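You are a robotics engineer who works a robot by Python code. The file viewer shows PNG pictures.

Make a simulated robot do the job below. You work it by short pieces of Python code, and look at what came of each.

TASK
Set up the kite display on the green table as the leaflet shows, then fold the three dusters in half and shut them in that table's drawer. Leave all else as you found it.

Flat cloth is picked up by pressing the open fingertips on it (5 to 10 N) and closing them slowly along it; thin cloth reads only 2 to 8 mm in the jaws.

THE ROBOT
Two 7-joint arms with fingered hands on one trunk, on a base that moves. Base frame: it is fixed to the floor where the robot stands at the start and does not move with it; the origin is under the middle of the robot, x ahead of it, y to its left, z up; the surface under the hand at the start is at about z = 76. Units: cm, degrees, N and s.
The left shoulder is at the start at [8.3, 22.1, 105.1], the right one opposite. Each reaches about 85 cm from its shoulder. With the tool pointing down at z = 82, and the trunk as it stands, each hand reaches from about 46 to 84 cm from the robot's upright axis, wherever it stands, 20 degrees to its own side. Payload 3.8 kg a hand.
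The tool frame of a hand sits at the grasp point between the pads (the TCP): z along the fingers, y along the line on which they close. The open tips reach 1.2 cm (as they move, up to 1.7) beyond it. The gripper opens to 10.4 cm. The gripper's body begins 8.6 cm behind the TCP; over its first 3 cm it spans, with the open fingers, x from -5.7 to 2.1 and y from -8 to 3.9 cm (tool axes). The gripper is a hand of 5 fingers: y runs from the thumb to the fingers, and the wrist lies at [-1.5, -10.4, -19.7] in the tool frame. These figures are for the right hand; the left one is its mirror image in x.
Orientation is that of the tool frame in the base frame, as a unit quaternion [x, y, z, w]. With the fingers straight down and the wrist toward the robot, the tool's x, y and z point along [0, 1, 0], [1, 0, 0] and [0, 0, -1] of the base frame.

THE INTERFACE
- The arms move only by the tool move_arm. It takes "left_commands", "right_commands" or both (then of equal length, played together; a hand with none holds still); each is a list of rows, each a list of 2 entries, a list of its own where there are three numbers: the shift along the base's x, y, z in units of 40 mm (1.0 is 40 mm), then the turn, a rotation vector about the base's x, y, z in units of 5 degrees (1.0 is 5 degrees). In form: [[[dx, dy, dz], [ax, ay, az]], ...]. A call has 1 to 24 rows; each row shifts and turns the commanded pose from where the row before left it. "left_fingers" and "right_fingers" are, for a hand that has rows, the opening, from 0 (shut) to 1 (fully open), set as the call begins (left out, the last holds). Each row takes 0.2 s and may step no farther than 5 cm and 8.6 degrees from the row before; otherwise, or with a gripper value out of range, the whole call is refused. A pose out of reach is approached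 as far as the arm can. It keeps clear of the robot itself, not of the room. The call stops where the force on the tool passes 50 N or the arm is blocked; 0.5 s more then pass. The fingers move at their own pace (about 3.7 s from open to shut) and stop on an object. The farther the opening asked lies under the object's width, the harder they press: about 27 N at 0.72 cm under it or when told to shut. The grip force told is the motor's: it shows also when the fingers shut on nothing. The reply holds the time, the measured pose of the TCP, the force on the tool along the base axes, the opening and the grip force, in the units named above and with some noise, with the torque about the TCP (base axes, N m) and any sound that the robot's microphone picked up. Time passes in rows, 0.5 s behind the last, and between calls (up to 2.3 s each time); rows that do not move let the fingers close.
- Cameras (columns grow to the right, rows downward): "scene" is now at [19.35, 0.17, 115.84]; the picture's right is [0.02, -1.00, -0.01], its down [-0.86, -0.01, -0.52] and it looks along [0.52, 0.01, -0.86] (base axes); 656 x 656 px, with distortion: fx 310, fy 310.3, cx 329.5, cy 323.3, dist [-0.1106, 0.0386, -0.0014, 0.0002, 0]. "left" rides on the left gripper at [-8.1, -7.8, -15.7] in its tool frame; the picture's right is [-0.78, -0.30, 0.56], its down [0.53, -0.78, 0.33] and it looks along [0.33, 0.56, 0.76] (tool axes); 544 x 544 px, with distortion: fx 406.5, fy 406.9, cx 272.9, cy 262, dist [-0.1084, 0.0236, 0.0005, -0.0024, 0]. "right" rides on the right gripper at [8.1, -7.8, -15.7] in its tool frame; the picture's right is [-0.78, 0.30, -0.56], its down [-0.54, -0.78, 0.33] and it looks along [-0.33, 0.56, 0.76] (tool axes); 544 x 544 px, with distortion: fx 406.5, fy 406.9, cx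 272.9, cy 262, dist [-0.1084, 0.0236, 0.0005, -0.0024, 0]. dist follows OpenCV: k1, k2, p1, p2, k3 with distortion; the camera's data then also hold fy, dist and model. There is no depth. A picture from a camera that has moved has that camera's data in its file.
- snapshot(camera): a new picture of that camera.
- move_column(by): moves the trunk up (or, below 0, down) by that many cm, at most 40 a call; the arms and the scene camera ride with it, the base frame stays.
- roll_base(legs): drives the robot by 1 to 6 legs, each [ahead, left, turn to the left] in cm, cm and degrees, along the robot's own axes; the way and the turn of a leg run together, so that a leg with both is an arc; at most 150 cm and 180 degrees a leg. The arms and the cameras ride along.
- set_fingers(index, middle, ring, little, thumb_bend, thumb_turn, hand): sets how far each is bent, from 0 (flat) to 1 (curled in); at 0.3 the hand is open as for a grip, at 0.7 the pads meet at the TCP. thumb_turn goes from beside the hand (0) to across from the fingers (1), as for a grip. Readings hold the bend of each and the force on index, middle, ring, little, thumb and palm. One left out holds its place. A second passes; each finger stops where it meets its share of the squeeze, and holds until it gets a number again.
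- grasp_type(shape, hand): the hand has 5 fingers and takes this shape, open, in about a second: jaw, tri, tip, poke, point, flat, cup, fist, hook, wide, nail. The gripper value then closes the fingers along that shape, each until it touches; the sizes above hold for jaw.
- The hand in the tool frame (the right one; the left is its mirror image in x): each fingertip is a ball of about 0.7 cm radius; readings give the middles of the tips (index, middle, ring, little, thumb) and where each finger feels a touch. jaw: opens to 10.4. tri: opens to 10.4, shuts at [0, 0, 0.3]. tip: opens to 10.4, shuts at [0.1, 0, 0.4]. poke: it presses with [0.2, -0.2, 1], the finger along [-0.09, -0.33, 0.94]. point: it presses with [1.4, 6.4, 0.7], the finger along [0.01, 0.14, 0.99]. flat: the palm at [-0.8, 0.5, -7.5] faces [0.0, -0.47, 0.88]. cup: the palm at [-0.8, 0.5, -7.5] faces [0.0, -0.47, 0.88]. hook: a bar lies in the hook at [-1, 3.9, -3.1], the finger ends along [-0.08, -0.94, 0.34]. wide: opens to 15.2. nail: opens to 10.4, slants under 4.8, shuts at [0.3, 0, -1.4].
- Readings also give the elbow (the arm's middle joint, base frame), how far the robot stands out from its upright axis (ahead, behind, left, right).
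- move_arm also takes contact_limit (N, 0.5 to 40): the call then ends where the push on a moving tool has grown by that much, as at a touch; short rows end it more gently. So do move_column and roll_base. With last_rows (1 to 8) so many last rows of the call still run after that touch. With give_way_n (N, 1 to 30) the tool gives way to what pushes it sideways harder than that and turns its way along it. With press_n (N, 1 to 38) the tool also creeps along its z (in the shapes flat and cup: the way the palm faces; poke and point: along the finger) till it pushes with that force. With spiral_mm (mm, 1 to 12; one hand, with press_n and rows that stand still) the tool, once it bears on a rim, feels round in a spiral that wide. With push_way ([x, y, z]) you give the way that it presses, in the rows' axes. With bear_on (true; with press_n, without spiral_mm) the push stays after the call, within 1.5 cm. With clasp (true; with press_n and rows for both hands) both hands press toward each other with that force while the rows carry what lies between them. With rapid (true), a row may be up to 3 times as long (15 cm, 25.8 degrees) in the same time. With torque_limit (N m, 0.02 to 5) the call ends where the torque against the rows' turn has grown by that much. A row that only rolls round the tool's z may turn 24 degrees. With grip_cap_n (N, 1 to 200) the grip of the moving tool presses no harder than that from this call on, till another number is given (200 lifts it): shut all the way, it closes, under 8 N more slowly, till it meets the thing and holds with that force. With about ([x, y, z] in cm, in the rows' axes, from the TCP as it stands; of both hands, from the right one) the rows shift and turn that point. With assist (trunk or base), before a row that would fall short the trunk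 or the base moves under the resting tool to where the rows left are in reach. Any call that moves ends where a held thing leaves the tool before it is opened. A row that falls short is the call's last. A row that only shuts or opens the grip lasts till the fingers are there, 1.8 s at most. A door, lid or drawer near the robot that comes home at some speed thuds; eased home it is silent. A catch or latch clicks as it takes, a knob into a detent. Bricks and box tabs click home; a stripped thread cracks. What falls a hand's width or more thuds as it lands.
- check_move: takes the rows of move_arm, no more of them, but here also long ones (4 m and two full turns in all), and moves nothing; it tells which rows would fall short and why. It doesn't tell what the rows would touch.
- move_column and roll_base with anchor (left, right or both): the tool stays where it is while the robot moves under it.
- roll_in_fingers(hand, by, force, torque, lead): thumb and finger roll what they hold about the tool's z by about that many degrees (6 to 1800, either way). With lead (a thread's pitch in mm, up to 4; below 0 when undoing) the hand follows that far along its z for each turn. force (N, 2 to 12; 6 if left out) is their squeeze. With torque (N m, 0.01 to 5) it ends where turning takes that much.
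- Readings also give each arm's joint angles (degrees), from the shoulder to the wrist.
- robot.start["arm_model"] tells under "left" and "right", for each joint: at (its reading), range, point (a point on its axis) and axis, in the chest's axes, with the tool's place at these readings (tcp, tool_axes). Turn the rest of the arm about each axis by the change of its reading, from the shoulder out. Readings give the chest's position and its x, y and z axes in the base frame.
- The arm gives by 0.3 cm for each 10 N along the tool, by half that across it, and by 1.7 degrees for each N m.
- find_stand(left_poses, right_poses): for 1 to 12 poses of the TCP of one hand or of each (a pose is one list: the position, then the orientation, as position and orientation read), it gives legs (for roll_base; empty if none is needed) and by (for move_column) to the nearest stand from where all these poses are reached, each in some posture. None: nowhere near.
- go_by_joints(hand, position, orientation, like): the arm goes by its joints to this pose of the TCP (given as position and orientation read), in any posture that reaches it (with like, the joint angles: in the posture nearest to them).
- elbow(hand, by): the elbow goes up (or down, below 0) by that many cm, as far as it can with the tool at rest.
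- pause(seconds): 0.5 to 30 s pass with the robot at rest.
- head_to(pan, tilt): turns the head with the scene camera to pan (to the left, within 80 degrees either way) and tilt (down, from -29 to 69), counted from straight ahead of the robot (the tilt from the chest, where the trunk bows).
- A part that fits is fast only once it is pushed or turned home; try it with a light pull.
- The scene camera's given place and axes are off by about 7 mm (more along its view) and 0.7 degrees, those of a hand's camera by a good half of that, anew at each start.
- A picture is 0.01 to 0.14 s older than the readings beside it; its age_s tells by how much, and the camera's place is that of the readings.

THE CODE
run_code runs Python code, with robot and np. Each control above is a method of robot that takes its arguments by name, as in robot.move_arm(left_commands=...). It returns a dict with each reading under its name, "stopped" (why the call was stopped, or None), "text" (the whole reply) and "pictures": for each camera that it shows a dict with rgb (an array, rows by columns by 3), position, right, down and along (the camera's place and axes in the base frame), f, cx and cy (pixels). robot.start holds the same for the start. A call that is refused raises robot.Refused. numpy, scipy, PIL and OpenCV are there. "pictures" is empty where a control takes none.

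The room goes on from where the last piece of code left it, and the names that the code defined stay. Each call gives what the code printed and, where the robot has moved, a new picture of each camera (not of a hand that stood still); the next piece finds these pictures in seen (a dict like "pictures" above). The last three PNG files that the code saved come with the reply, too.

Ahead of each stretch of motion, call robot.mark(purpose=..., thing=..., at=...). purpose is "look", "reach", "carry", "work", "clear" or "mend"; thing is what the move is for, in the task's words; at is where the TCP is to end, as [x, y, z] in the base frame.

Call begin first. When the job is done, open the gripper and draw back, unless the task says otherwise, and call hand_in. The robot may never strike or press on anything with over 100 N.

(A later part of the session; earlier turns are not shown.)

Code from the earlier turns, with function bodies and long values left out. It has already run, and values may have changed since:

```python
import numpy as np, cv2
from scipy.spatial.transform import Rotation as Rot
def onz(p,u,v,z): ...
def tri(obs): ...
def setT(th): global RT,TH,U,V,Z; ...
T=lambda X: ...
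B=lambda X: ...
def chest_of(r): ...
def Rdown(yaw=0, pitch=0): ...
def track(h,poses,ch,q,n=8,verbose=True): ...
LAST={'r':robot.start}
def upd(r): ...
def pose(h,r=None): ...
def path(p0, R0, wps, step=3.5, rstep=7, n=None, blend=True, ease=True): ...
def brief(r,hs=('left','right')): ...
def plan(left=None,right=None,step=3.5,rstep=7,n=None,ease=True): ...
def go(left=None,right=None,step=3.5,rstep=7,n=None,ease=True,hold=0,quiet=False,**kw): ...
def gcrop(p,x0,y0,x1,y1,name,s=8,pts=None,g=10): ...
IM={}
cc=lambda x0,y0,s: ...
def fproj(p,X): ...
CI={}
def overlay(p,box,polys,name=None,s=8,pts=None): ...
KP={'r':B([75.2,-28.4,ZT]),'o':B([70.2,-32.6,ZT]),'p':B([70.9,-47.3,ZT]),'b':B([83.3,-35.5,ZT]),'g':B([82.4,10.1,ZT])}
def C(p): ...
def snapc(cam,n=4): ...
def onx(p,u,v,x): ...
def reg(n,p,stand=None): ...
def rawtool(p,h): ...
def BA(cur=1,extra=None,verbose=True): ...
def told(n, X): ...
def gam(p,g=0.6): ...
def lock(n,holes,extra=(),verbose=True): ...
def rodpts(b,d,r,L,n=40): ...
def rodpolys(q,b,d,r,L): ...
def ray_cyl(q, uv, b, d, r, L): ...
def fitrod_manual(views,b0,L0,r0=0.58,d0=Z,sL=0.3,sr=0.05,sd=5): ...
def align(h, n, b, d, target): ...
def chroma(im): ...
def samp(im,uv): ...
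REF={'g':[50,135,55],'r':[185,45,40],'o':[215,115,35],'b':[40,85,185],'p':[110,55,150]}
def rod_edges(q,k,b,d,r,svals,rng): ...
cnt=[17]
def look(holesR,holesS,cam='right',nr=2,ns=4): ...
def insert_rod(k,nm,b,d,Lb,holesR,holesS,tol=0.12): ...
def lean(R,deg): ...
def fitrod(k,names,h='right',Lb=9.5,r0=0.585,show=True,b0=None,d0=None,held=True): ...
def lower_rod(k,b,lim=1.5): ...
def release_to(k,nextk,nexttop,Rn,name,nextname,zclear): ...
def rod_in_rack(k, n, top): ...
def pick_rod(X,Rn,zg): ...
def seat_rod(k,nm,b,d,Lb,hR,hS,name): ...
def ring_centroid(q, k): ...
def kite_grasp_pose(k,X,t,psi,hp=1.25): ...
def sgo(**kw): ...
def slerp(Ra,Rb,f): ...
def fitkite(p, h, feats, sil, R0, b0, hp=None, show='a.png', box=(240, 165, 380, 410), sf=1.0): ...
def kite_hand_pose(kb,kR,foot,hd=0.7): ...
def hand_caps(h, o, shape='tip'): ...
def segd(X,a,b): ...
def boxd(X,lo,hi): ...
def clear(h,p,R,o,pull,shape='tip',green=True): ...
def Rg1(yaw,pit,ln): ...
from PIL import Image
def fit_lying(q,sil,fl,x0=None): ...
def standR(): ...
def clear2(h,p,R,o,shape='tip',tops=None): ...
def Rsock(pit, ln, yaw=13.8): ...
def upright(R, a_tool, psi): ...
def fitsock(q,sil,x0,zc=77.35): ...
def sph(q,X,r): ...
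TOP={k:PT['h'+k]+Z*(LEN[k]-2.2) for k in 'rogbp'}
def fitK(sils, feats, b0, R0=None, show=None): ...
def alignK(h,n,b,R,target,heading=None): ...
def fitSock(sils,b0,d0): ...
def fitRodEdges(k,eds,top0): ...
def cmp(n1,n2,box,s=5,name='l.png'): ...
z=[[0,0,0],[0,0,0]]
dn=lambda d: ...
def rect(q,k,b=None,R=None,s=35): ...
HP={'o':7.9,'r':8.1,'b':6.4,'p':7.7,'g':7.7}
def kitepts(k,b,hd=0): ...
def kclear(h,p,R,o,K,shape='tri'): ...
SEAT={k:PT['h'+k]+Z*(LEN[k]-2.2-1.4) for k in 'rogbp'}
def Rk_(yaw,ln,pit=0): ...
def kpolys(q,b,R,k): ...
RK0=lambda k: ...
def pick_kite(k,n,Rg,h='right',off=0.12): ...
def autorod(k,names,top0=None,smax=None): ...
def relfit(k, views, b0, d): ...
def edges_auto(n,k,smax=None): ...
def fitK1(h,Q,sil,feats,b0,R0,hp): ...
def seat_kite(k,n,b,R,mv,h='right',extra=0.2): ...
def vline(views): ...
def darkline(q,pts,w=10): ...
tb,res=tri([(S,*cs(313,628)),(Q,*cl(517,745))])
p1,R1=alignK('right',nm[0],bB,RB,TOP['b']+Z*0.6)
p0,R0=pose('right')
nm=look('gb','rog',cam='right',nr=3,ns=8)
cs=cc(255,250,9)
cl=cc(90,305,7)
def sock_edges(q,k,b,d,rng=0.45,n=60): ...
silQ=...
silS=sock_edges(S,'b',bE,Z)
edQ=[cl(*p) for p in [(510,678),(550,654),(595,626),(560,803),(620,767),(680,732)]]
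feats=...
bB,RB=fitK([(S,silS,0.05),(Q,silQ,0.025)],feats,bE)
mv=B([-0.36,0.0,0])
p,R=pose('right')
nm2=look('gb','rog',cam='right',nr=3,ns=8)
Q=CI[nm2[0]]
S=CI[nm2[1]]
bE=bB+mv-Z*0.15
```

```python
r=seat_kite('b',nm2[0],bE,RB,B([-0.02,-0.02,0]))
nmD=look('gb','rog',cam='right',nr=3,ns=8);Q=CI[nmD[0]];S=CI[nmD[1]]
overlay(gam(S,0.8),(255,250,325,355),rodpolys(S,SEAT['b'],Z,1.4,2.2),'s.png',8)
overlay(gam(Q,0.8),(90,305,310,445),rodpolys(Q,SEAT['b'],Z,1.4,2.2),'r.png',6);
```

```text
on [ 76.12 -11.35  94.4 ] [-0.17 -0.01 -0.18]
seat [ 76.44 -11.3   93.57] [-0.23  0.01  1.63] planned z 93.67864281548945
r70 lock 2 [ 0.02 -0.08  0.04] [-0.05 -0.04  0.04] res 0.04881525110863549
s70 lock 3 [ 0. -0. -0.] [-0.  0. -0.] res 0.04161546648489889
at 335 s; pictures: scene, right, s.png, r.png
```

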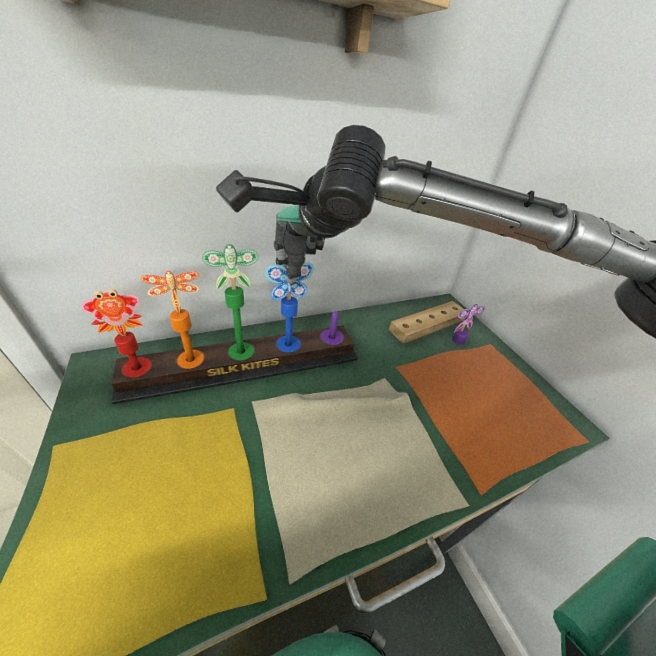

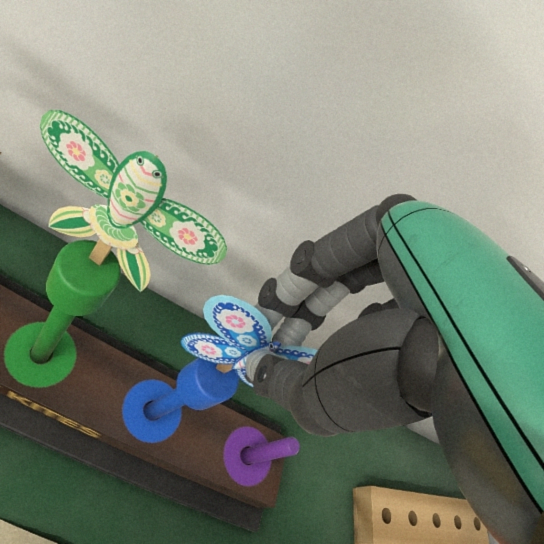

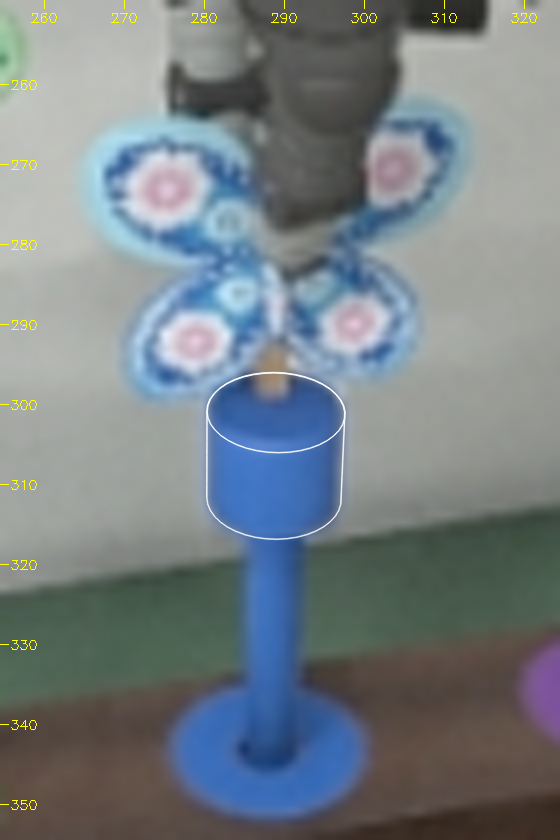

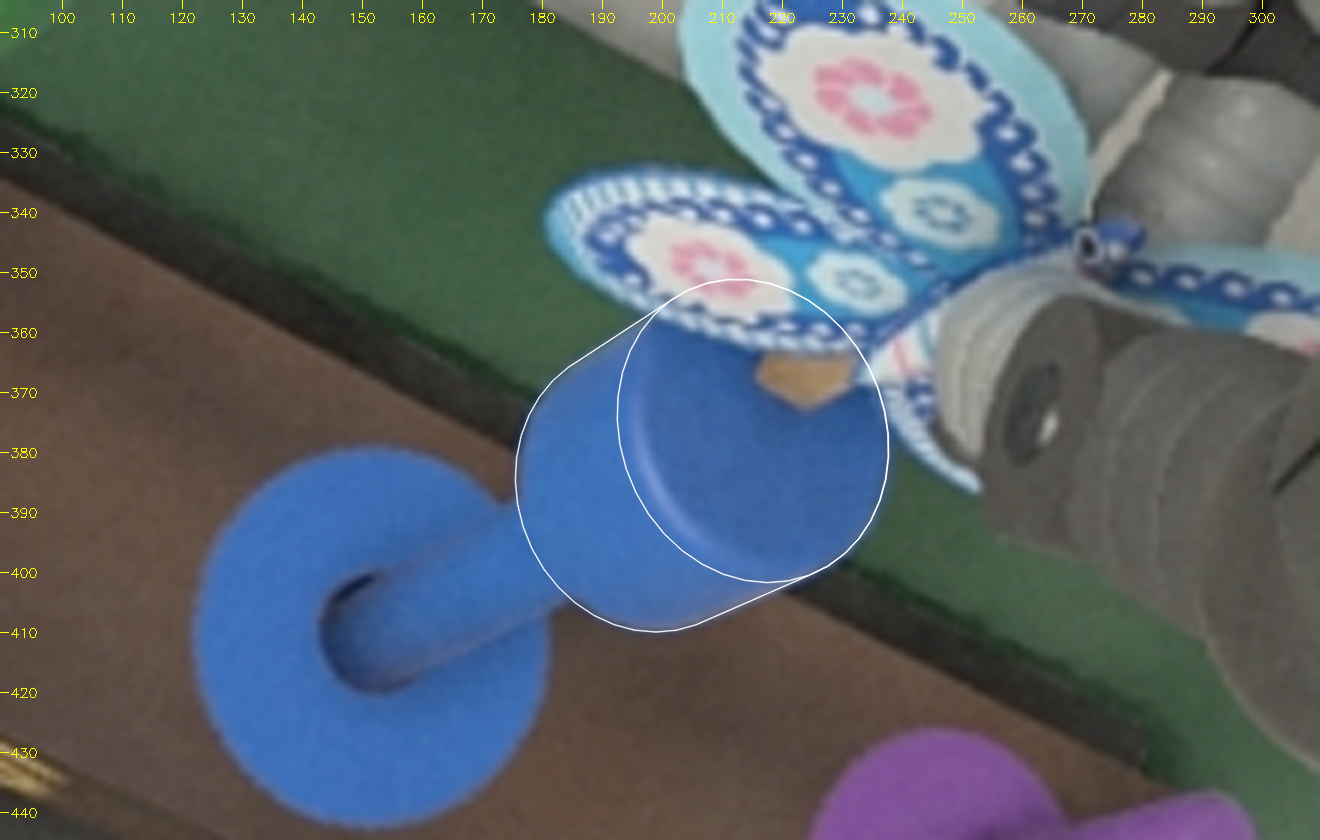

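```python
k='p';Rg=Rk_(3.4,12,1);pg=KP[k]+Z*HP[k]-Rg[:,2]*0.38-Rg[:,1]*0.0
R2=Rk_(-0.8,12,2);print('place clearance',[round(float(kclear('right',SEAT['p']+Z*(8.1+dz),R2,2.1,kitepts('b',SEAT['b']))),1) for dz in(0,2,4)])
p,R=pose('right')
W=[(p+Z*4.5,R),(B([74.5,-20,98]),R),(B([72,-40,93]),Rg),(pg+Z*4.5,Rg)]
KA=kitepts('g',SEAT['g']);KR=kitepts('b',SEAT['b'])
P=path(p,R,W,2,7)
print([round(float(kclear('right',a,b_,2.1,KA)),1) for a,b_ in P[:10]]);print([round(float(kclear('right',a,b_,2.1,KR)),1) for a,b_ in P[:10]])
track('right',[('pre',pg+Z*4.5,Rg),('pick',pg,Rg)],chest_of(LAST['r']),np.array(LAST['r']['right_joint angles']))
c=plan(right=W,step=3.2);N=len(c['right_commands']);t=robot.check_move(**c)['text'];print(N,t)
if t.startswith('every'):
    robot.mark(purpose='clear',thing='blue kite',at=[float(x) for x in p+Z*4.5])
    r=upd(robot.move_arm(right_commands=[dn(0.1),z]+c['right_commands'][:3],right_fingers=0.25))
    robot.mark(purpose='reach',thing='purple kite',at=[float(x) for x in pg])
    r=upd(robot.move_arm(right_commands=c['right_commands'][3:]));brief(r,['right'])
    cnt[0]+=1;nm=[f'r{cnt[0]}',f's{cnt[0]}'];reg(nm[0],snapc('right',3));reg(nm[1],snapc('scene',4));Q=CI[nm[0]];S=CI[nm[1]];print(nm)
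    overlay(gam(Q,0.8),(100,270,320,430),kpolys(Q,KP[k],RK0(k),k),'r.png',6,pts=[KP[k]+Z*HP[k]]+[KP[k]+RK0(k)@np.array([0,y,7.67]) for y in(2.35,-2.35)])
```

```text
place clearance [2.6, 3.1, 3.4]
[3.3, 3.4, 3.7, 5.4, 7.2, 9.1, 11.0, 12.9, 14.7, 16.4]
[0.8, 1.0, 2.0, 2.3, 2.2, 2.4, 3.6, 5.0, 6.6, 8.4]
pre [112.  94. -93.  98.  76. -57.   3.] 0.0 elb [ 28. -47. 105.] wr [ 61. -46. 108.]
pick [109.  94. -97.  98.  74. -50.   6.] 0.0 elb [ 28. -47. 105.] wr [ 61. -46. 103.]
15 every row is in reach
right fingertips at the last pose, as now bent (base frame): [[84.8, -17.8, 87.9], [85.4, -19.3, 88.3], [84.1, -20.1, 95.2], [84.4, -21.2, 96.0], [83.3, -19.3, 88.2]]
t 340.0 stopped: None
  * right joints allow a turn about the tool's z of [190.0, -110.0]
  right T [ 71.49 -48.39  88.59] F(T) [-0.28  0.11 -0.3 ] M [-0.01, -0.05, -0.01] w 2.64 g 0.0 ff [0.0, 0.0, 0.0, 0.1, 0.0, 0.1] 
     q [106.0, 94.6, -86.9, 98.2, 76.7, -56.8, 3.1] elb [ 27.68 -47.33 105.52]
['r71', 's71']
at 340 s; pictures: scene, right, r.png
```

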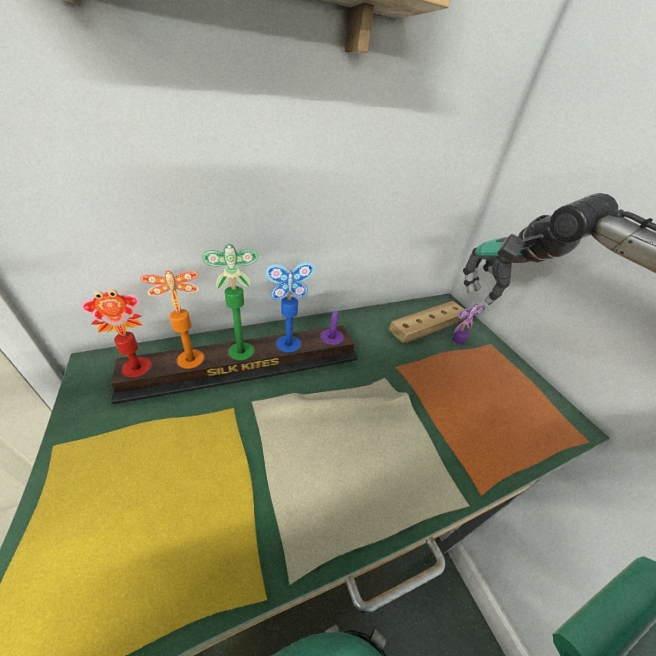

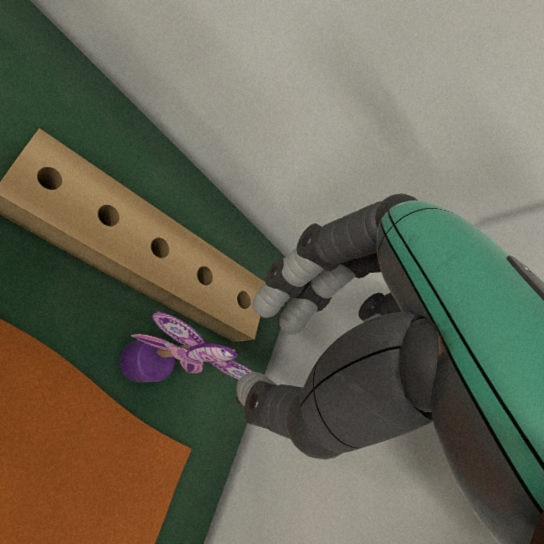

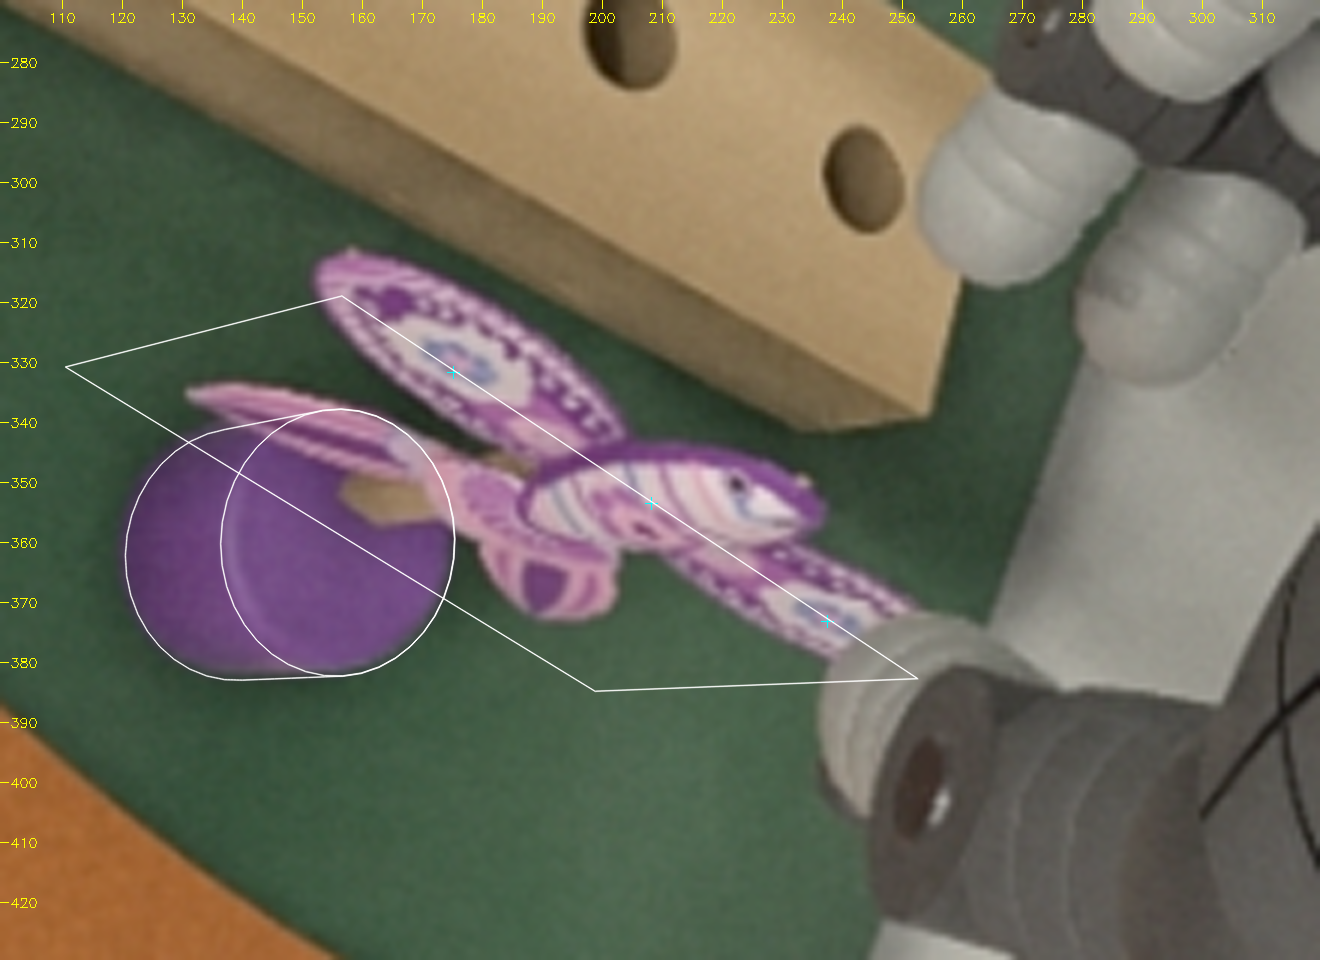

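```python
KP['p']=KP['p']+U*0.06
r=pick_kite('p',nm[0],Rg,off=-0.05)
reg('rp1',snapc('right',3))
overlay(gam(CI['rp1'],0.8),(130,270,340,420),kpolys(CI['rp1'],KP[k],RK0(k),k),'r.png',6);
```

```text
t 343.4 stopped: None
  * left_mean force [-0.84, -0.08, 0.03]
  * right_mean force [-0.25, -0.13, -0.01]
  * right_touch [[0.92, 0.32, 0.36], [-0.88, 0.24, 0.27], None, None, [0.02, -0.4, 0.33]]
  * right joints allow a turn about the tool's z of [180.0, -110.0]
  right T [ 71.61 -48.24  84.06] F(T) [-0.32  0.02  0.  ] M [0.01, -0.04, 0.0] w 0.56 g 5.1 ff [2.3, 1.6, 0.1, 0.0, 4.0, 0.0] 
     q [101.5, 94.2, -89.9, 98.4, 73.9, -50.1, 5.9] elb [ 27.9  -47.32 105.31]
[[0.85, 0.91, 0.35], [-0.87, 0.85, 0.46], [-2.53, -0.73, -6.22], [-3.56, -0.65, -6.81], [0.06, -0.97, 0.21]]
at 343 s; pictures: scene, right, r.png
```

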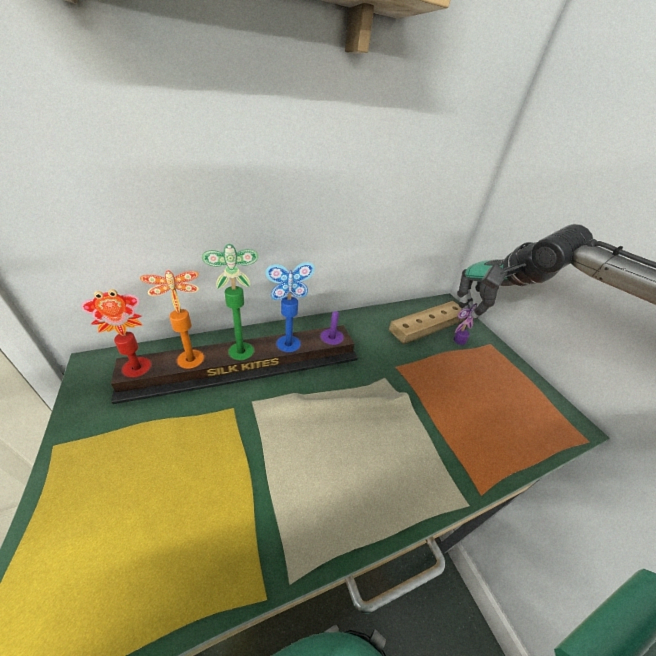

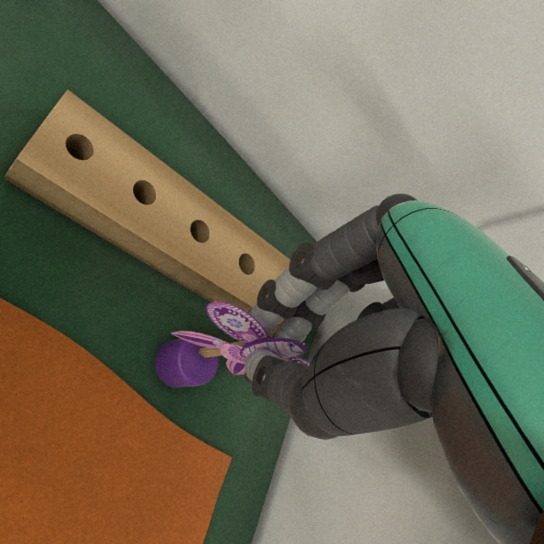

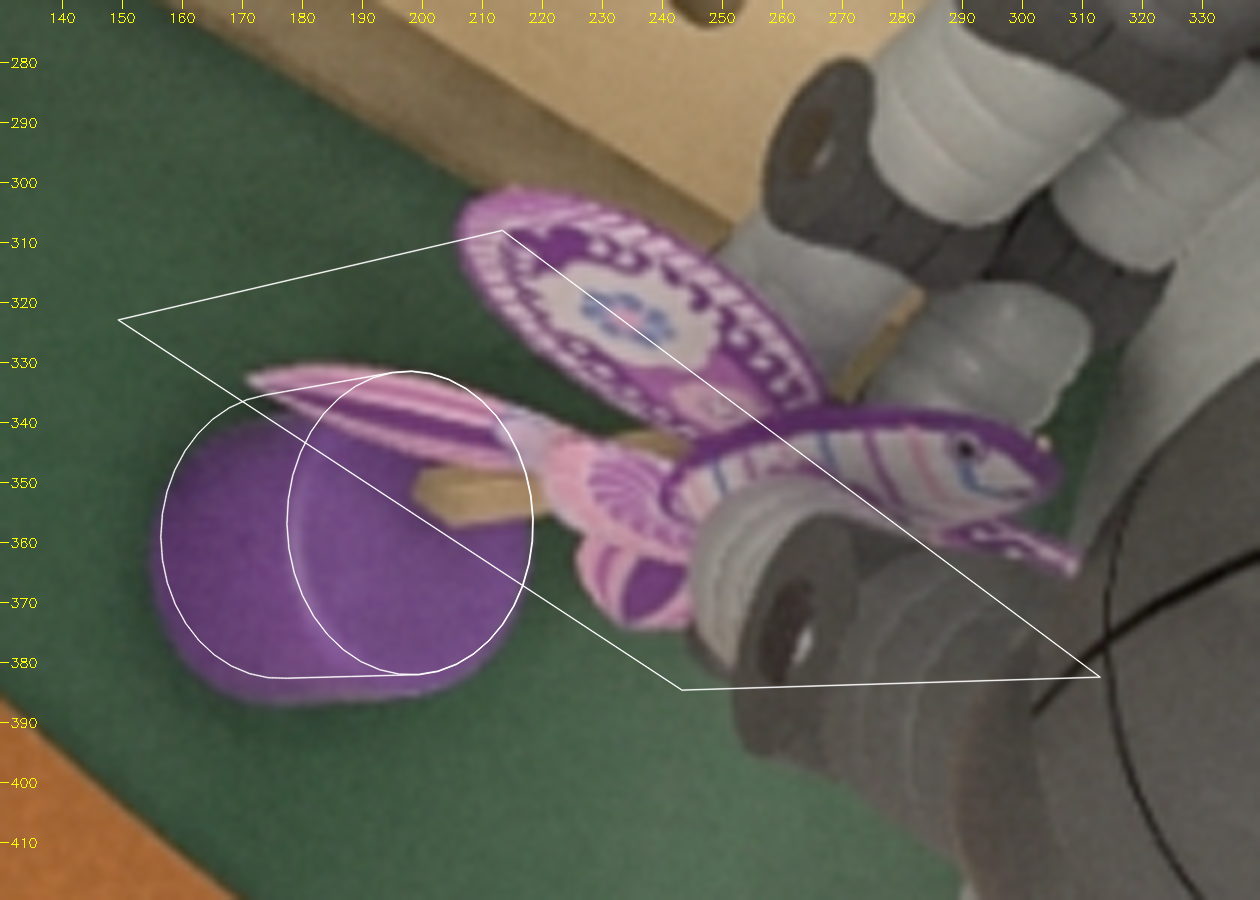

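```python
Q=CI['rp1'];cl=cc(130,270,6)
silQ=[cl(*p) for p in [(149,560),(160,505),(195,455),(250,424),(530,560),(512,630),(470,678),(420,697),(340,702),(270,706),(210,688),(168,640)]]
feats=[(Q,(0,2.35,7.7),cl(628,319),1.5)]
bP,RP=fitK1('right',Q,silQ,feats,KP['p'],RK0('p'),HP['p'])
lock('r70','gbp');lock('r68','gbp');lock('r67','gbp')
TOP['p']=autorod('p',['r70','r68','r57','r50','s71'])
p2,R2=alignK('right','rp1',bP,RP,TOP['p']+Z*1.0+V*0.05)
p,R=pose('right')
W=[(p+Z*4-U*0.3,R),(B([73,-38,93]),slerp(R,R2,0.5)),(p2+Z*1.5-V*5,R2),(p2,R2)]
print(T(p2))
robot.mark(purpose='carry',thing='purple kite',at=[float(x) for x in p2-Z*2.4])
r=sgo(right=W,step=3.0)
nm=look('bp','rog',cam='right',nr=3,ns=8);Q=CI[nm[0]];S=CI[nm[1]];print(nm)
gcrop(gam(S,0.8),305,250,375,350,'s.png',10,g=10)
gcrop(gam(Q,0.8),70,285,290,425,'r.png',7,g=10);
```

```text
foot [ 71.24 -48.35  76.1 ] tilt [2.39 0.3 ] heading 3.6 
res [ 0.7  0.5 -0.5 -0.4  0.6  0.7  0.1 -0.1 -0.6 -0.9  0.1  0.5  0.   0.
 -0.1  0.1  0.   0.   0.1 -0.4]
r70 lock 3 [ 0.01 -0.06  0.07] [-0.08 -0.05  0.05] res 0.08186363880807335
r68 lock 3 [ 0.02 -0.08  0.04] [-0.08 -0.05  0.05] res 0.07853514884402558
r67 lock 3 [-0.02 -0.08  0.04] [-0.09 -0.03  0.06] res 0.10321177785391455
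rod p top [ 76.21 -19.76  84.65] off hole [-0.04 -0.06] foot [0.   0.04] r [0.58 0.58 0.59 0.59 0.55] [16, 15, 14, 14, 26] 0.26
[ 76.26 -19.65  93.62]
t 346.6 stopped: None
  * right_touch [[0.86, 0.26, 0.4], [-1.01, 0.33, 0.27], None, None, [0.06, -0.4, 0.31]]
  * right joints allow a turn about the tool's z of [140.0, -150.0]
  right T [ 76.25 -19.62  93.55] F(T) [-0.07 -0.19 -0.2 ] M [0.02, 0.0, 0.01] w 0.36 g 5.0 ff [2.0, 1.9, 0.1, 0.1, 3.8, 0.1] 
     q [109.1, 61.0, -82.6, 111.1, 57.6, -83.9, 50.1] elb [ 43.48 -41.31 106.8 ]
r72 lock 2 [-0.05 -0.03  0.04] [-0.04  0.    0.02] res 0.03940840124090528
s72 lock 3 [ 0.  0. -0.] [ 0.  0. -0.] res 0.05932040725593879
['r72', 's72']
at 347 s; pictures: scene, right, s.png, r.png
```

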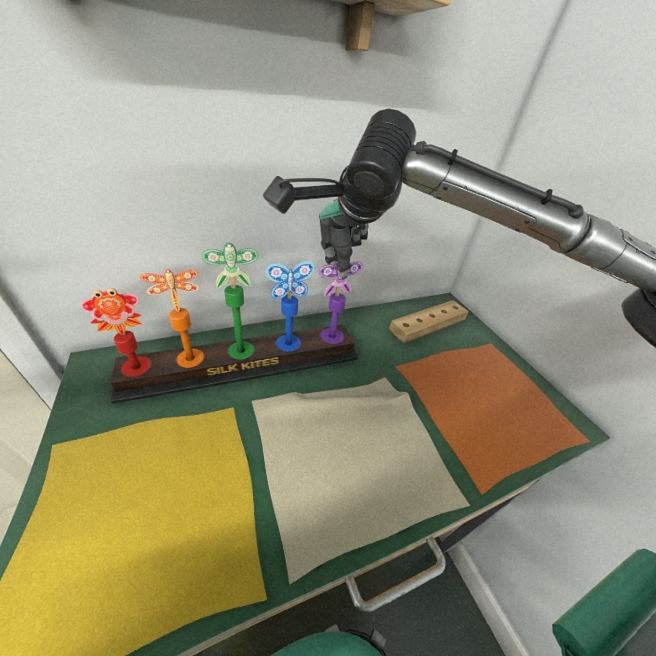

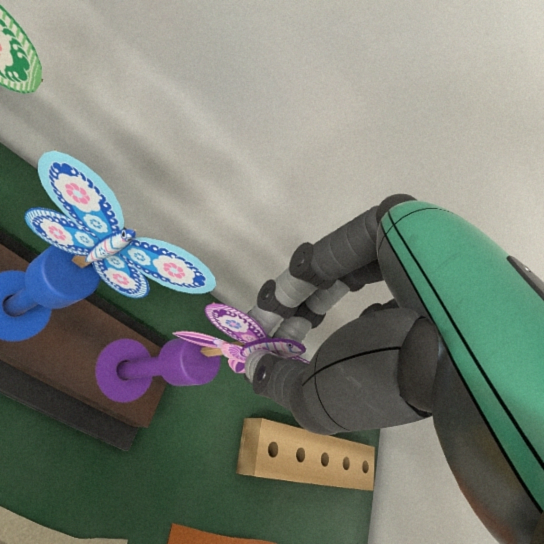

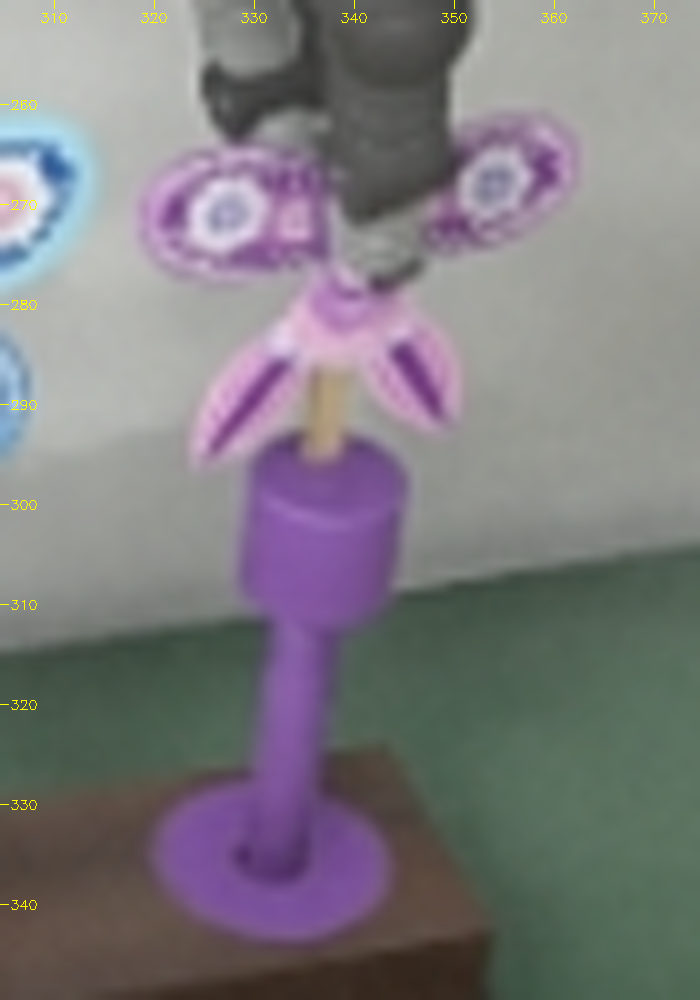

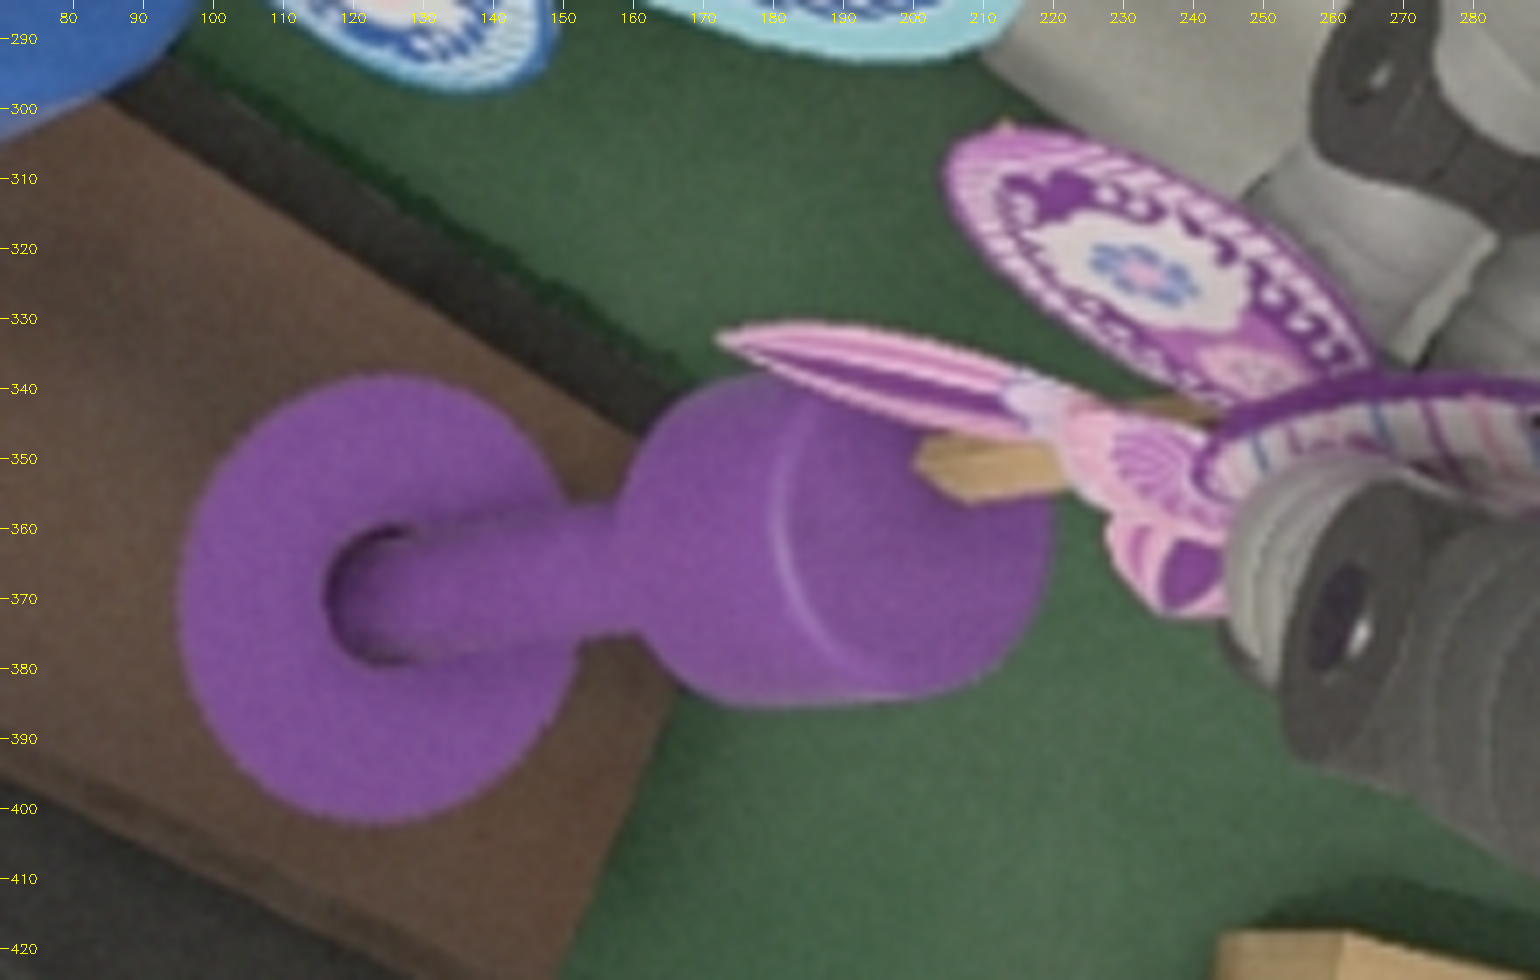

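```python
cs=cc(305,250,10);cl=cc(70,285,7)
silS=[cs(*p) for p in [(248,472),(262,452),(365,440),(395,457),(409,488),(402,540),(393,595),(372,621),(350,628),(255,610),(238,580),(243,525)]]
silQ=[cl(*p) for p in [(622,485),(650,428),(700,391),(745,377),(1054,540),(1040,605),(1000,665),(940,694),(860,702),(770,709),(710,699),(660,660)]]
edQ=[cl(*p) for p in [(580,506),(605,504),(590,638),(620,635),(450,521),(450,657)]]
feats=[(S,(0,2.35,7.7),cs(229,213),0.5),(S,(0,-2.35,7.7),cs(494,183),0.5),(Q,(0,2.35,7.7),cl(1143,275),1.5)]
bP,RP=fitK([(S,silS,0.05),(Q,silQ,0.025)],feats,TOP['p']+Z)
mv=relfit('p',[(S,silS,edges_auto(nm[1],'p',4.6)),(Q,silQ,edQ)],bP,RP[:,2]);print(T(TOP['p']-bP))
```

```text
foot [ 76.28 -19.82  85.61] tilt [-0.35  0.77] heading 1.8 
res [ 0.3 -1.2 -0.2 -0.2 -0.6 -0.3 -0.4  0.7  0.6  1.4  0.2  0.   0.7  1.1
 -0.2 -0.3  0.9  1.2  1.3  0.1  0.  -0.2 -0.2 -0.6  0.5  0.6  0.6 -0.
 -0.1 -0.3 -0.  -0.   0.1]
 e [0.44 0.9 ] sock [ 0.01 -0.05 -0.  ] rod [ 0.12 -0.04  0.55] rel 0.13 0.5 0.3
 e [0.83 0.56] sock [0.   0.03 0.01] rod [-0.03 -0.01  0.6 ] rel -0.059 0.4 0.5
move [-0.25  0.27  0.  ]
[-0.07  0.05 -0.96]
at 347 s; pictures: none, as the robot has not moved
```

```python
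r=seat_kite('p',nm[0],bP,RP,B([-0.12,0.11,0]))
nmD=look('bp','rog',cam='right',nr=3,ns=8);Q=CI[nmD[0]];S=CI[nmD[1]]
overlay(gam(S,0.8),(305,250,375,350),rodpolys(S,SEAT['p'],Z,1.4,2.2),'s.png',8)
overlay(gam(Q,0.8),(70,285,290,425),rodpolys(Q,SEAT['p'],Z,1.4,2.2),'r.png',6);
```

```text
on [ 76.14 -19.47  91.95] [-0.3  -0.17 -0.17]
seat [ 76.24 -19.68  91.13] [-0.23 -0.1   1.71] planned z 91.19464311645572
r73 lock 2 [-0.02 -0.04  0.05] [-0.03 -0.01 -0.01] res 0.023199484232947043
s73 lock 3 [ 0. -0. -0.] [-0. -0.  0.] res 0.05214236883216473
at 350 s; pictures: scene, right, s.png, r.png
```

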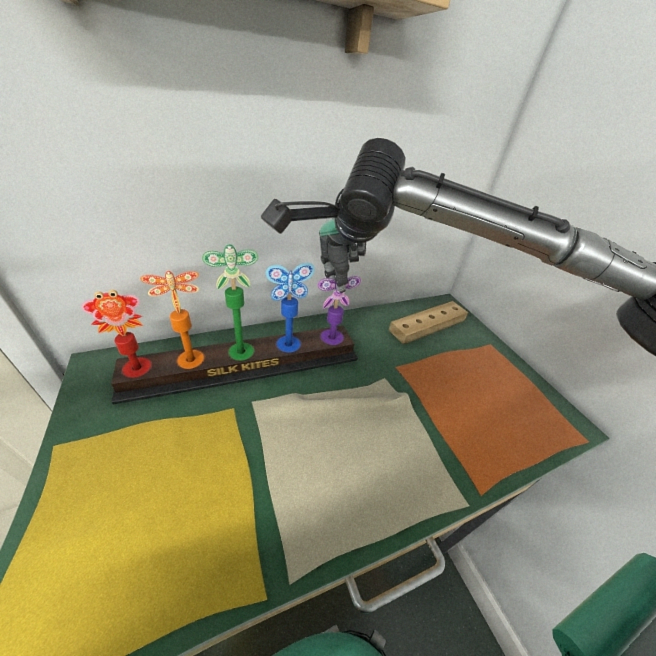

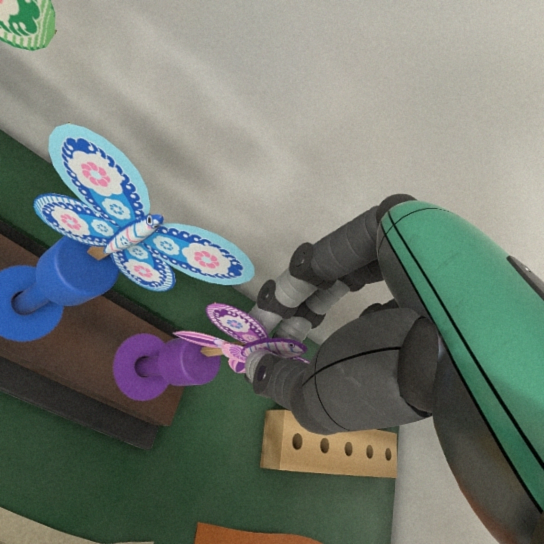

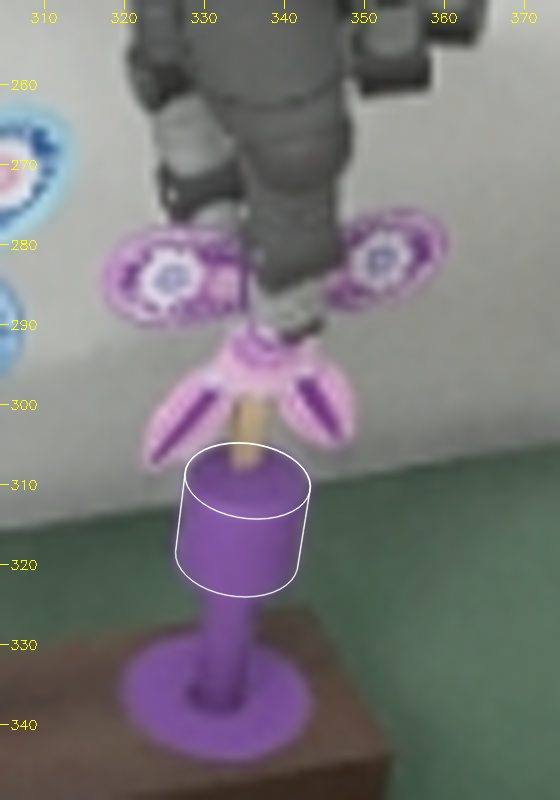

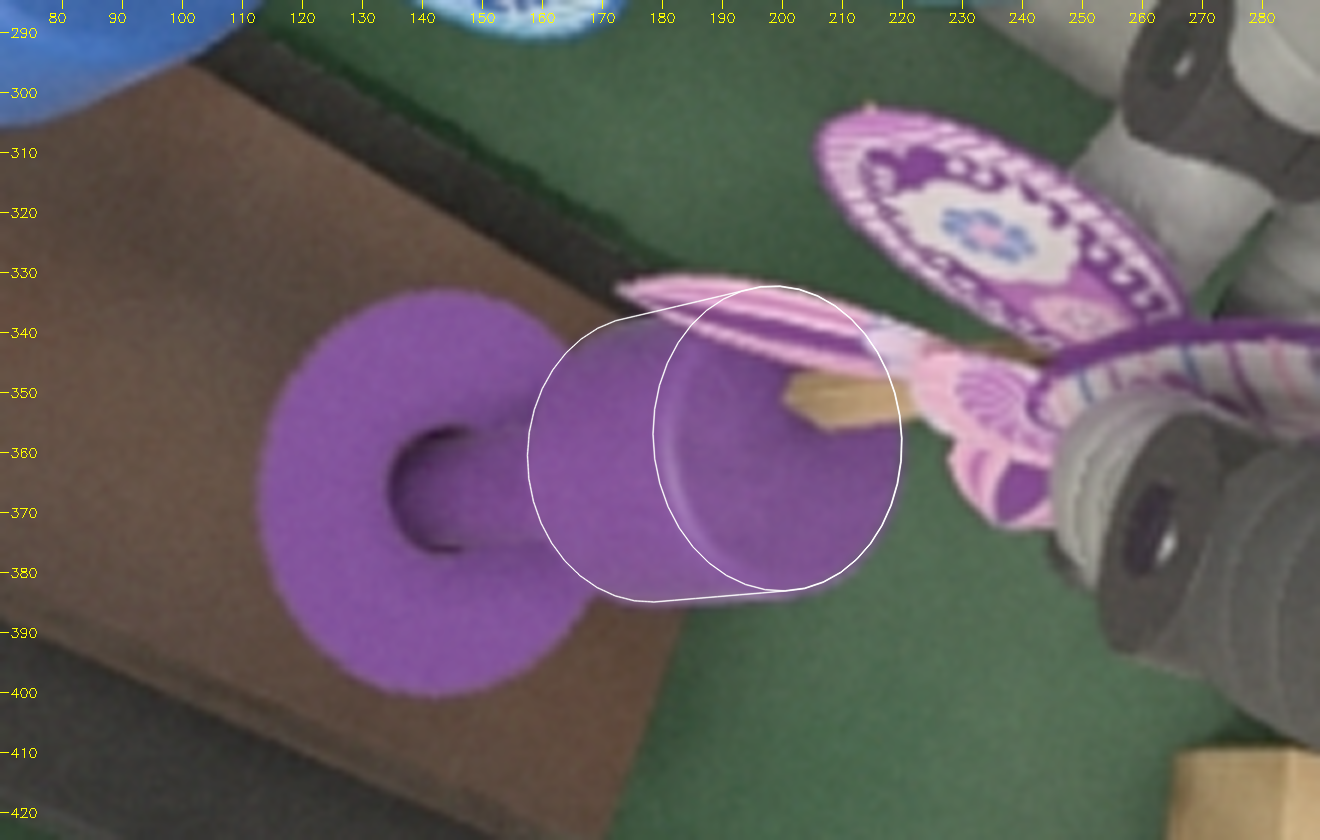

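```python
p,R=pose('right')
robot.mark(purpose='clear',thing='purple kite',at=[float(x) for x in B([67,-24,97])])
c=plan(right=[(p+Z*4.5,R),(B([67,-24,97]),Rdown(0))],step=3.0)
print(robot.check_move(**c)['text'])
r=upd(robot.move_arm(right_commands=[dn(0.1),z]+c['right_commands'],right_fingers=0.25));brief(r,['right'])
reg('sD0',snapc('scene',6));reg('rD0',snapc('right',3))
for n in IM:
    st=IM[n]['p'].get('st')
    if IM[n]['cam']=='scene' and n in ['s0','s1','s2','s3','s5','s7','sD0']: print(n,T(IM[n]['p']['position']),T(IM[n]['p']['along']),None if st is None else (st.get('head pan, tilt'),st.get('robot x, y, heading')))
print({k:v for k,v in robot.start.items() if k not in('pictures','arm_model','text')})
Image.fromarray(np.hstack([IM[n]['p']['rgb'] for n in ['s0','s1','s2']])).save('a.png')
```

```text
every row is in reach
right fingertips at the last pose, as now bent (base frame): [[71.7, 3.3, 96.5], [72.3, 1.7, 96.6], [71.5, -0.3, 103.3], [71.9, -1.4, 103.8], [70.2, 1.8, 96.6]]
t 351.7 stopped: None
  * right joints allow a turn about the tool's z of [140.0, -200.0]
  right T [ 67.01 -23.98  96.95] F(T) [ 0.17 -0.39 -0.2 ] M [0.04, 0.03, 0.02] w 2.47 g 0.1 ff [0.1, 0.0, 0.1, 0.1, 0.1, 0.1] 
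     q [109.1, 83.3, -73.4, 125.5, 76.0, -80.6, 45.7] elb [ 33.11 -46.36 106.71]
s0 [ 18.07  -6.93 115.84] [ 0.49 -0.18 -0.86] None
s1 [ 21.07  -3.69 120.45] [ 0.87  0.1  -0.48] None
s2 [ 20.89  -5.08 126.11] [ 1.   -0.04  0.07] None
s3 [ 33.78   0.44 118.7 ] [ 0.72 -0.29 -0.63] None
s5 [ 36.49   0.46 118.7 ] [ 0.69 -0.34 -0.63] ([-24.9, 26.0], [13.57, 9.08, 24.6])
s7 [ 36.52   0.45 118.65] [ 0.69 -0.34 -0.63] ([-24.9, 26.0], [13.57, 9.08, 24.6])
sD0 [ 36.33   0.45 118.99] [ 0.7  -0.34 -0.63] ([-24.9, 26.0], [13.56, 9.07, 24.6])
{'stopped': None, 'time': 0.0, 'left_position': [54.56, 24.78, 82.28], 'left_orientation': [0.707, 0.707, 0.001, -0.001], 'left_ft_force': [0.0, 0.0, 0.0], 'left_moment': [0.0, 0.0, 0.0], 'left_gripper_width': 10.37, 'left_grasp_force': 0.1, 'left_shape': 'jaw', 'left_bend': [0.3, 0.3, 0.3, 0.3, 0.3, 0.97], 'left_finger forces': [0.0, 0.0, 0.1, 0.2, 0.1, 0.0], 'left_fingertips': [[-0.62, 5.78, 0.21], [1.14, 5.94, 0.38], [2.8, 5.99, -0.01], [4.3, 5.71, -1.9], [-0.01, -5.92, 0.27]], 'left_joint angles': [35.0, 29.3, -6.7, 120.4, 25.6, -97.3, 19.7], 'left_elbow': [19.89, 36.1, 81.98], 'right_position': [54.07, -22.38, 85.85], 'right_orientation': [0.704, 0.71, 0.0, -0.001], 'right_ft_force': [0.0, 0.0, 0.0], 'right_moment': [0.0, 0.0, 0.0], 'right_gripper_width': 10.37, 'right_grasp_force': 0.1, 'right_shape': 'jaw', 'right_bend': [0.3, 0.3, 0.3, 0.3, 0.3, 0.97], 'right_finger forces': [0.0, 0.1, 0.1, 0.0, 0.0, 0.1], 'right_fingertips': [[0.59, 5.81, 0.31], [-1.1, 5.91, 0.42], [-2.75, 5.91, 0.0], [-4.35, 5.75, -1.86], [0.03, -6.0, 0.18]], 'right_joint angles': [-19.5, 128.8, 27.1, 122.0, 71.7, -43.1, 71.7], 'right_elbow': [21.51, -44.0, 119.51], 'trunk travel left (down, up)': [-14.0, 31.6], 'robot x, y, heading': [0.08, -0.03, -0.0], 'stands out':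 [62.0, 32.0, 43.0, 52.0], 'chest position': [4.51, -0.02, 106.06], 'chest axes': [[0.9661, 0.0, -0.2582], [0.0, 1.0, 0.0], [0.2582, 0.0, 0.9661]], 'head pan, tilt': [1.1, 43.9]}
at 352 s; pictures: scene, right, a.png
```

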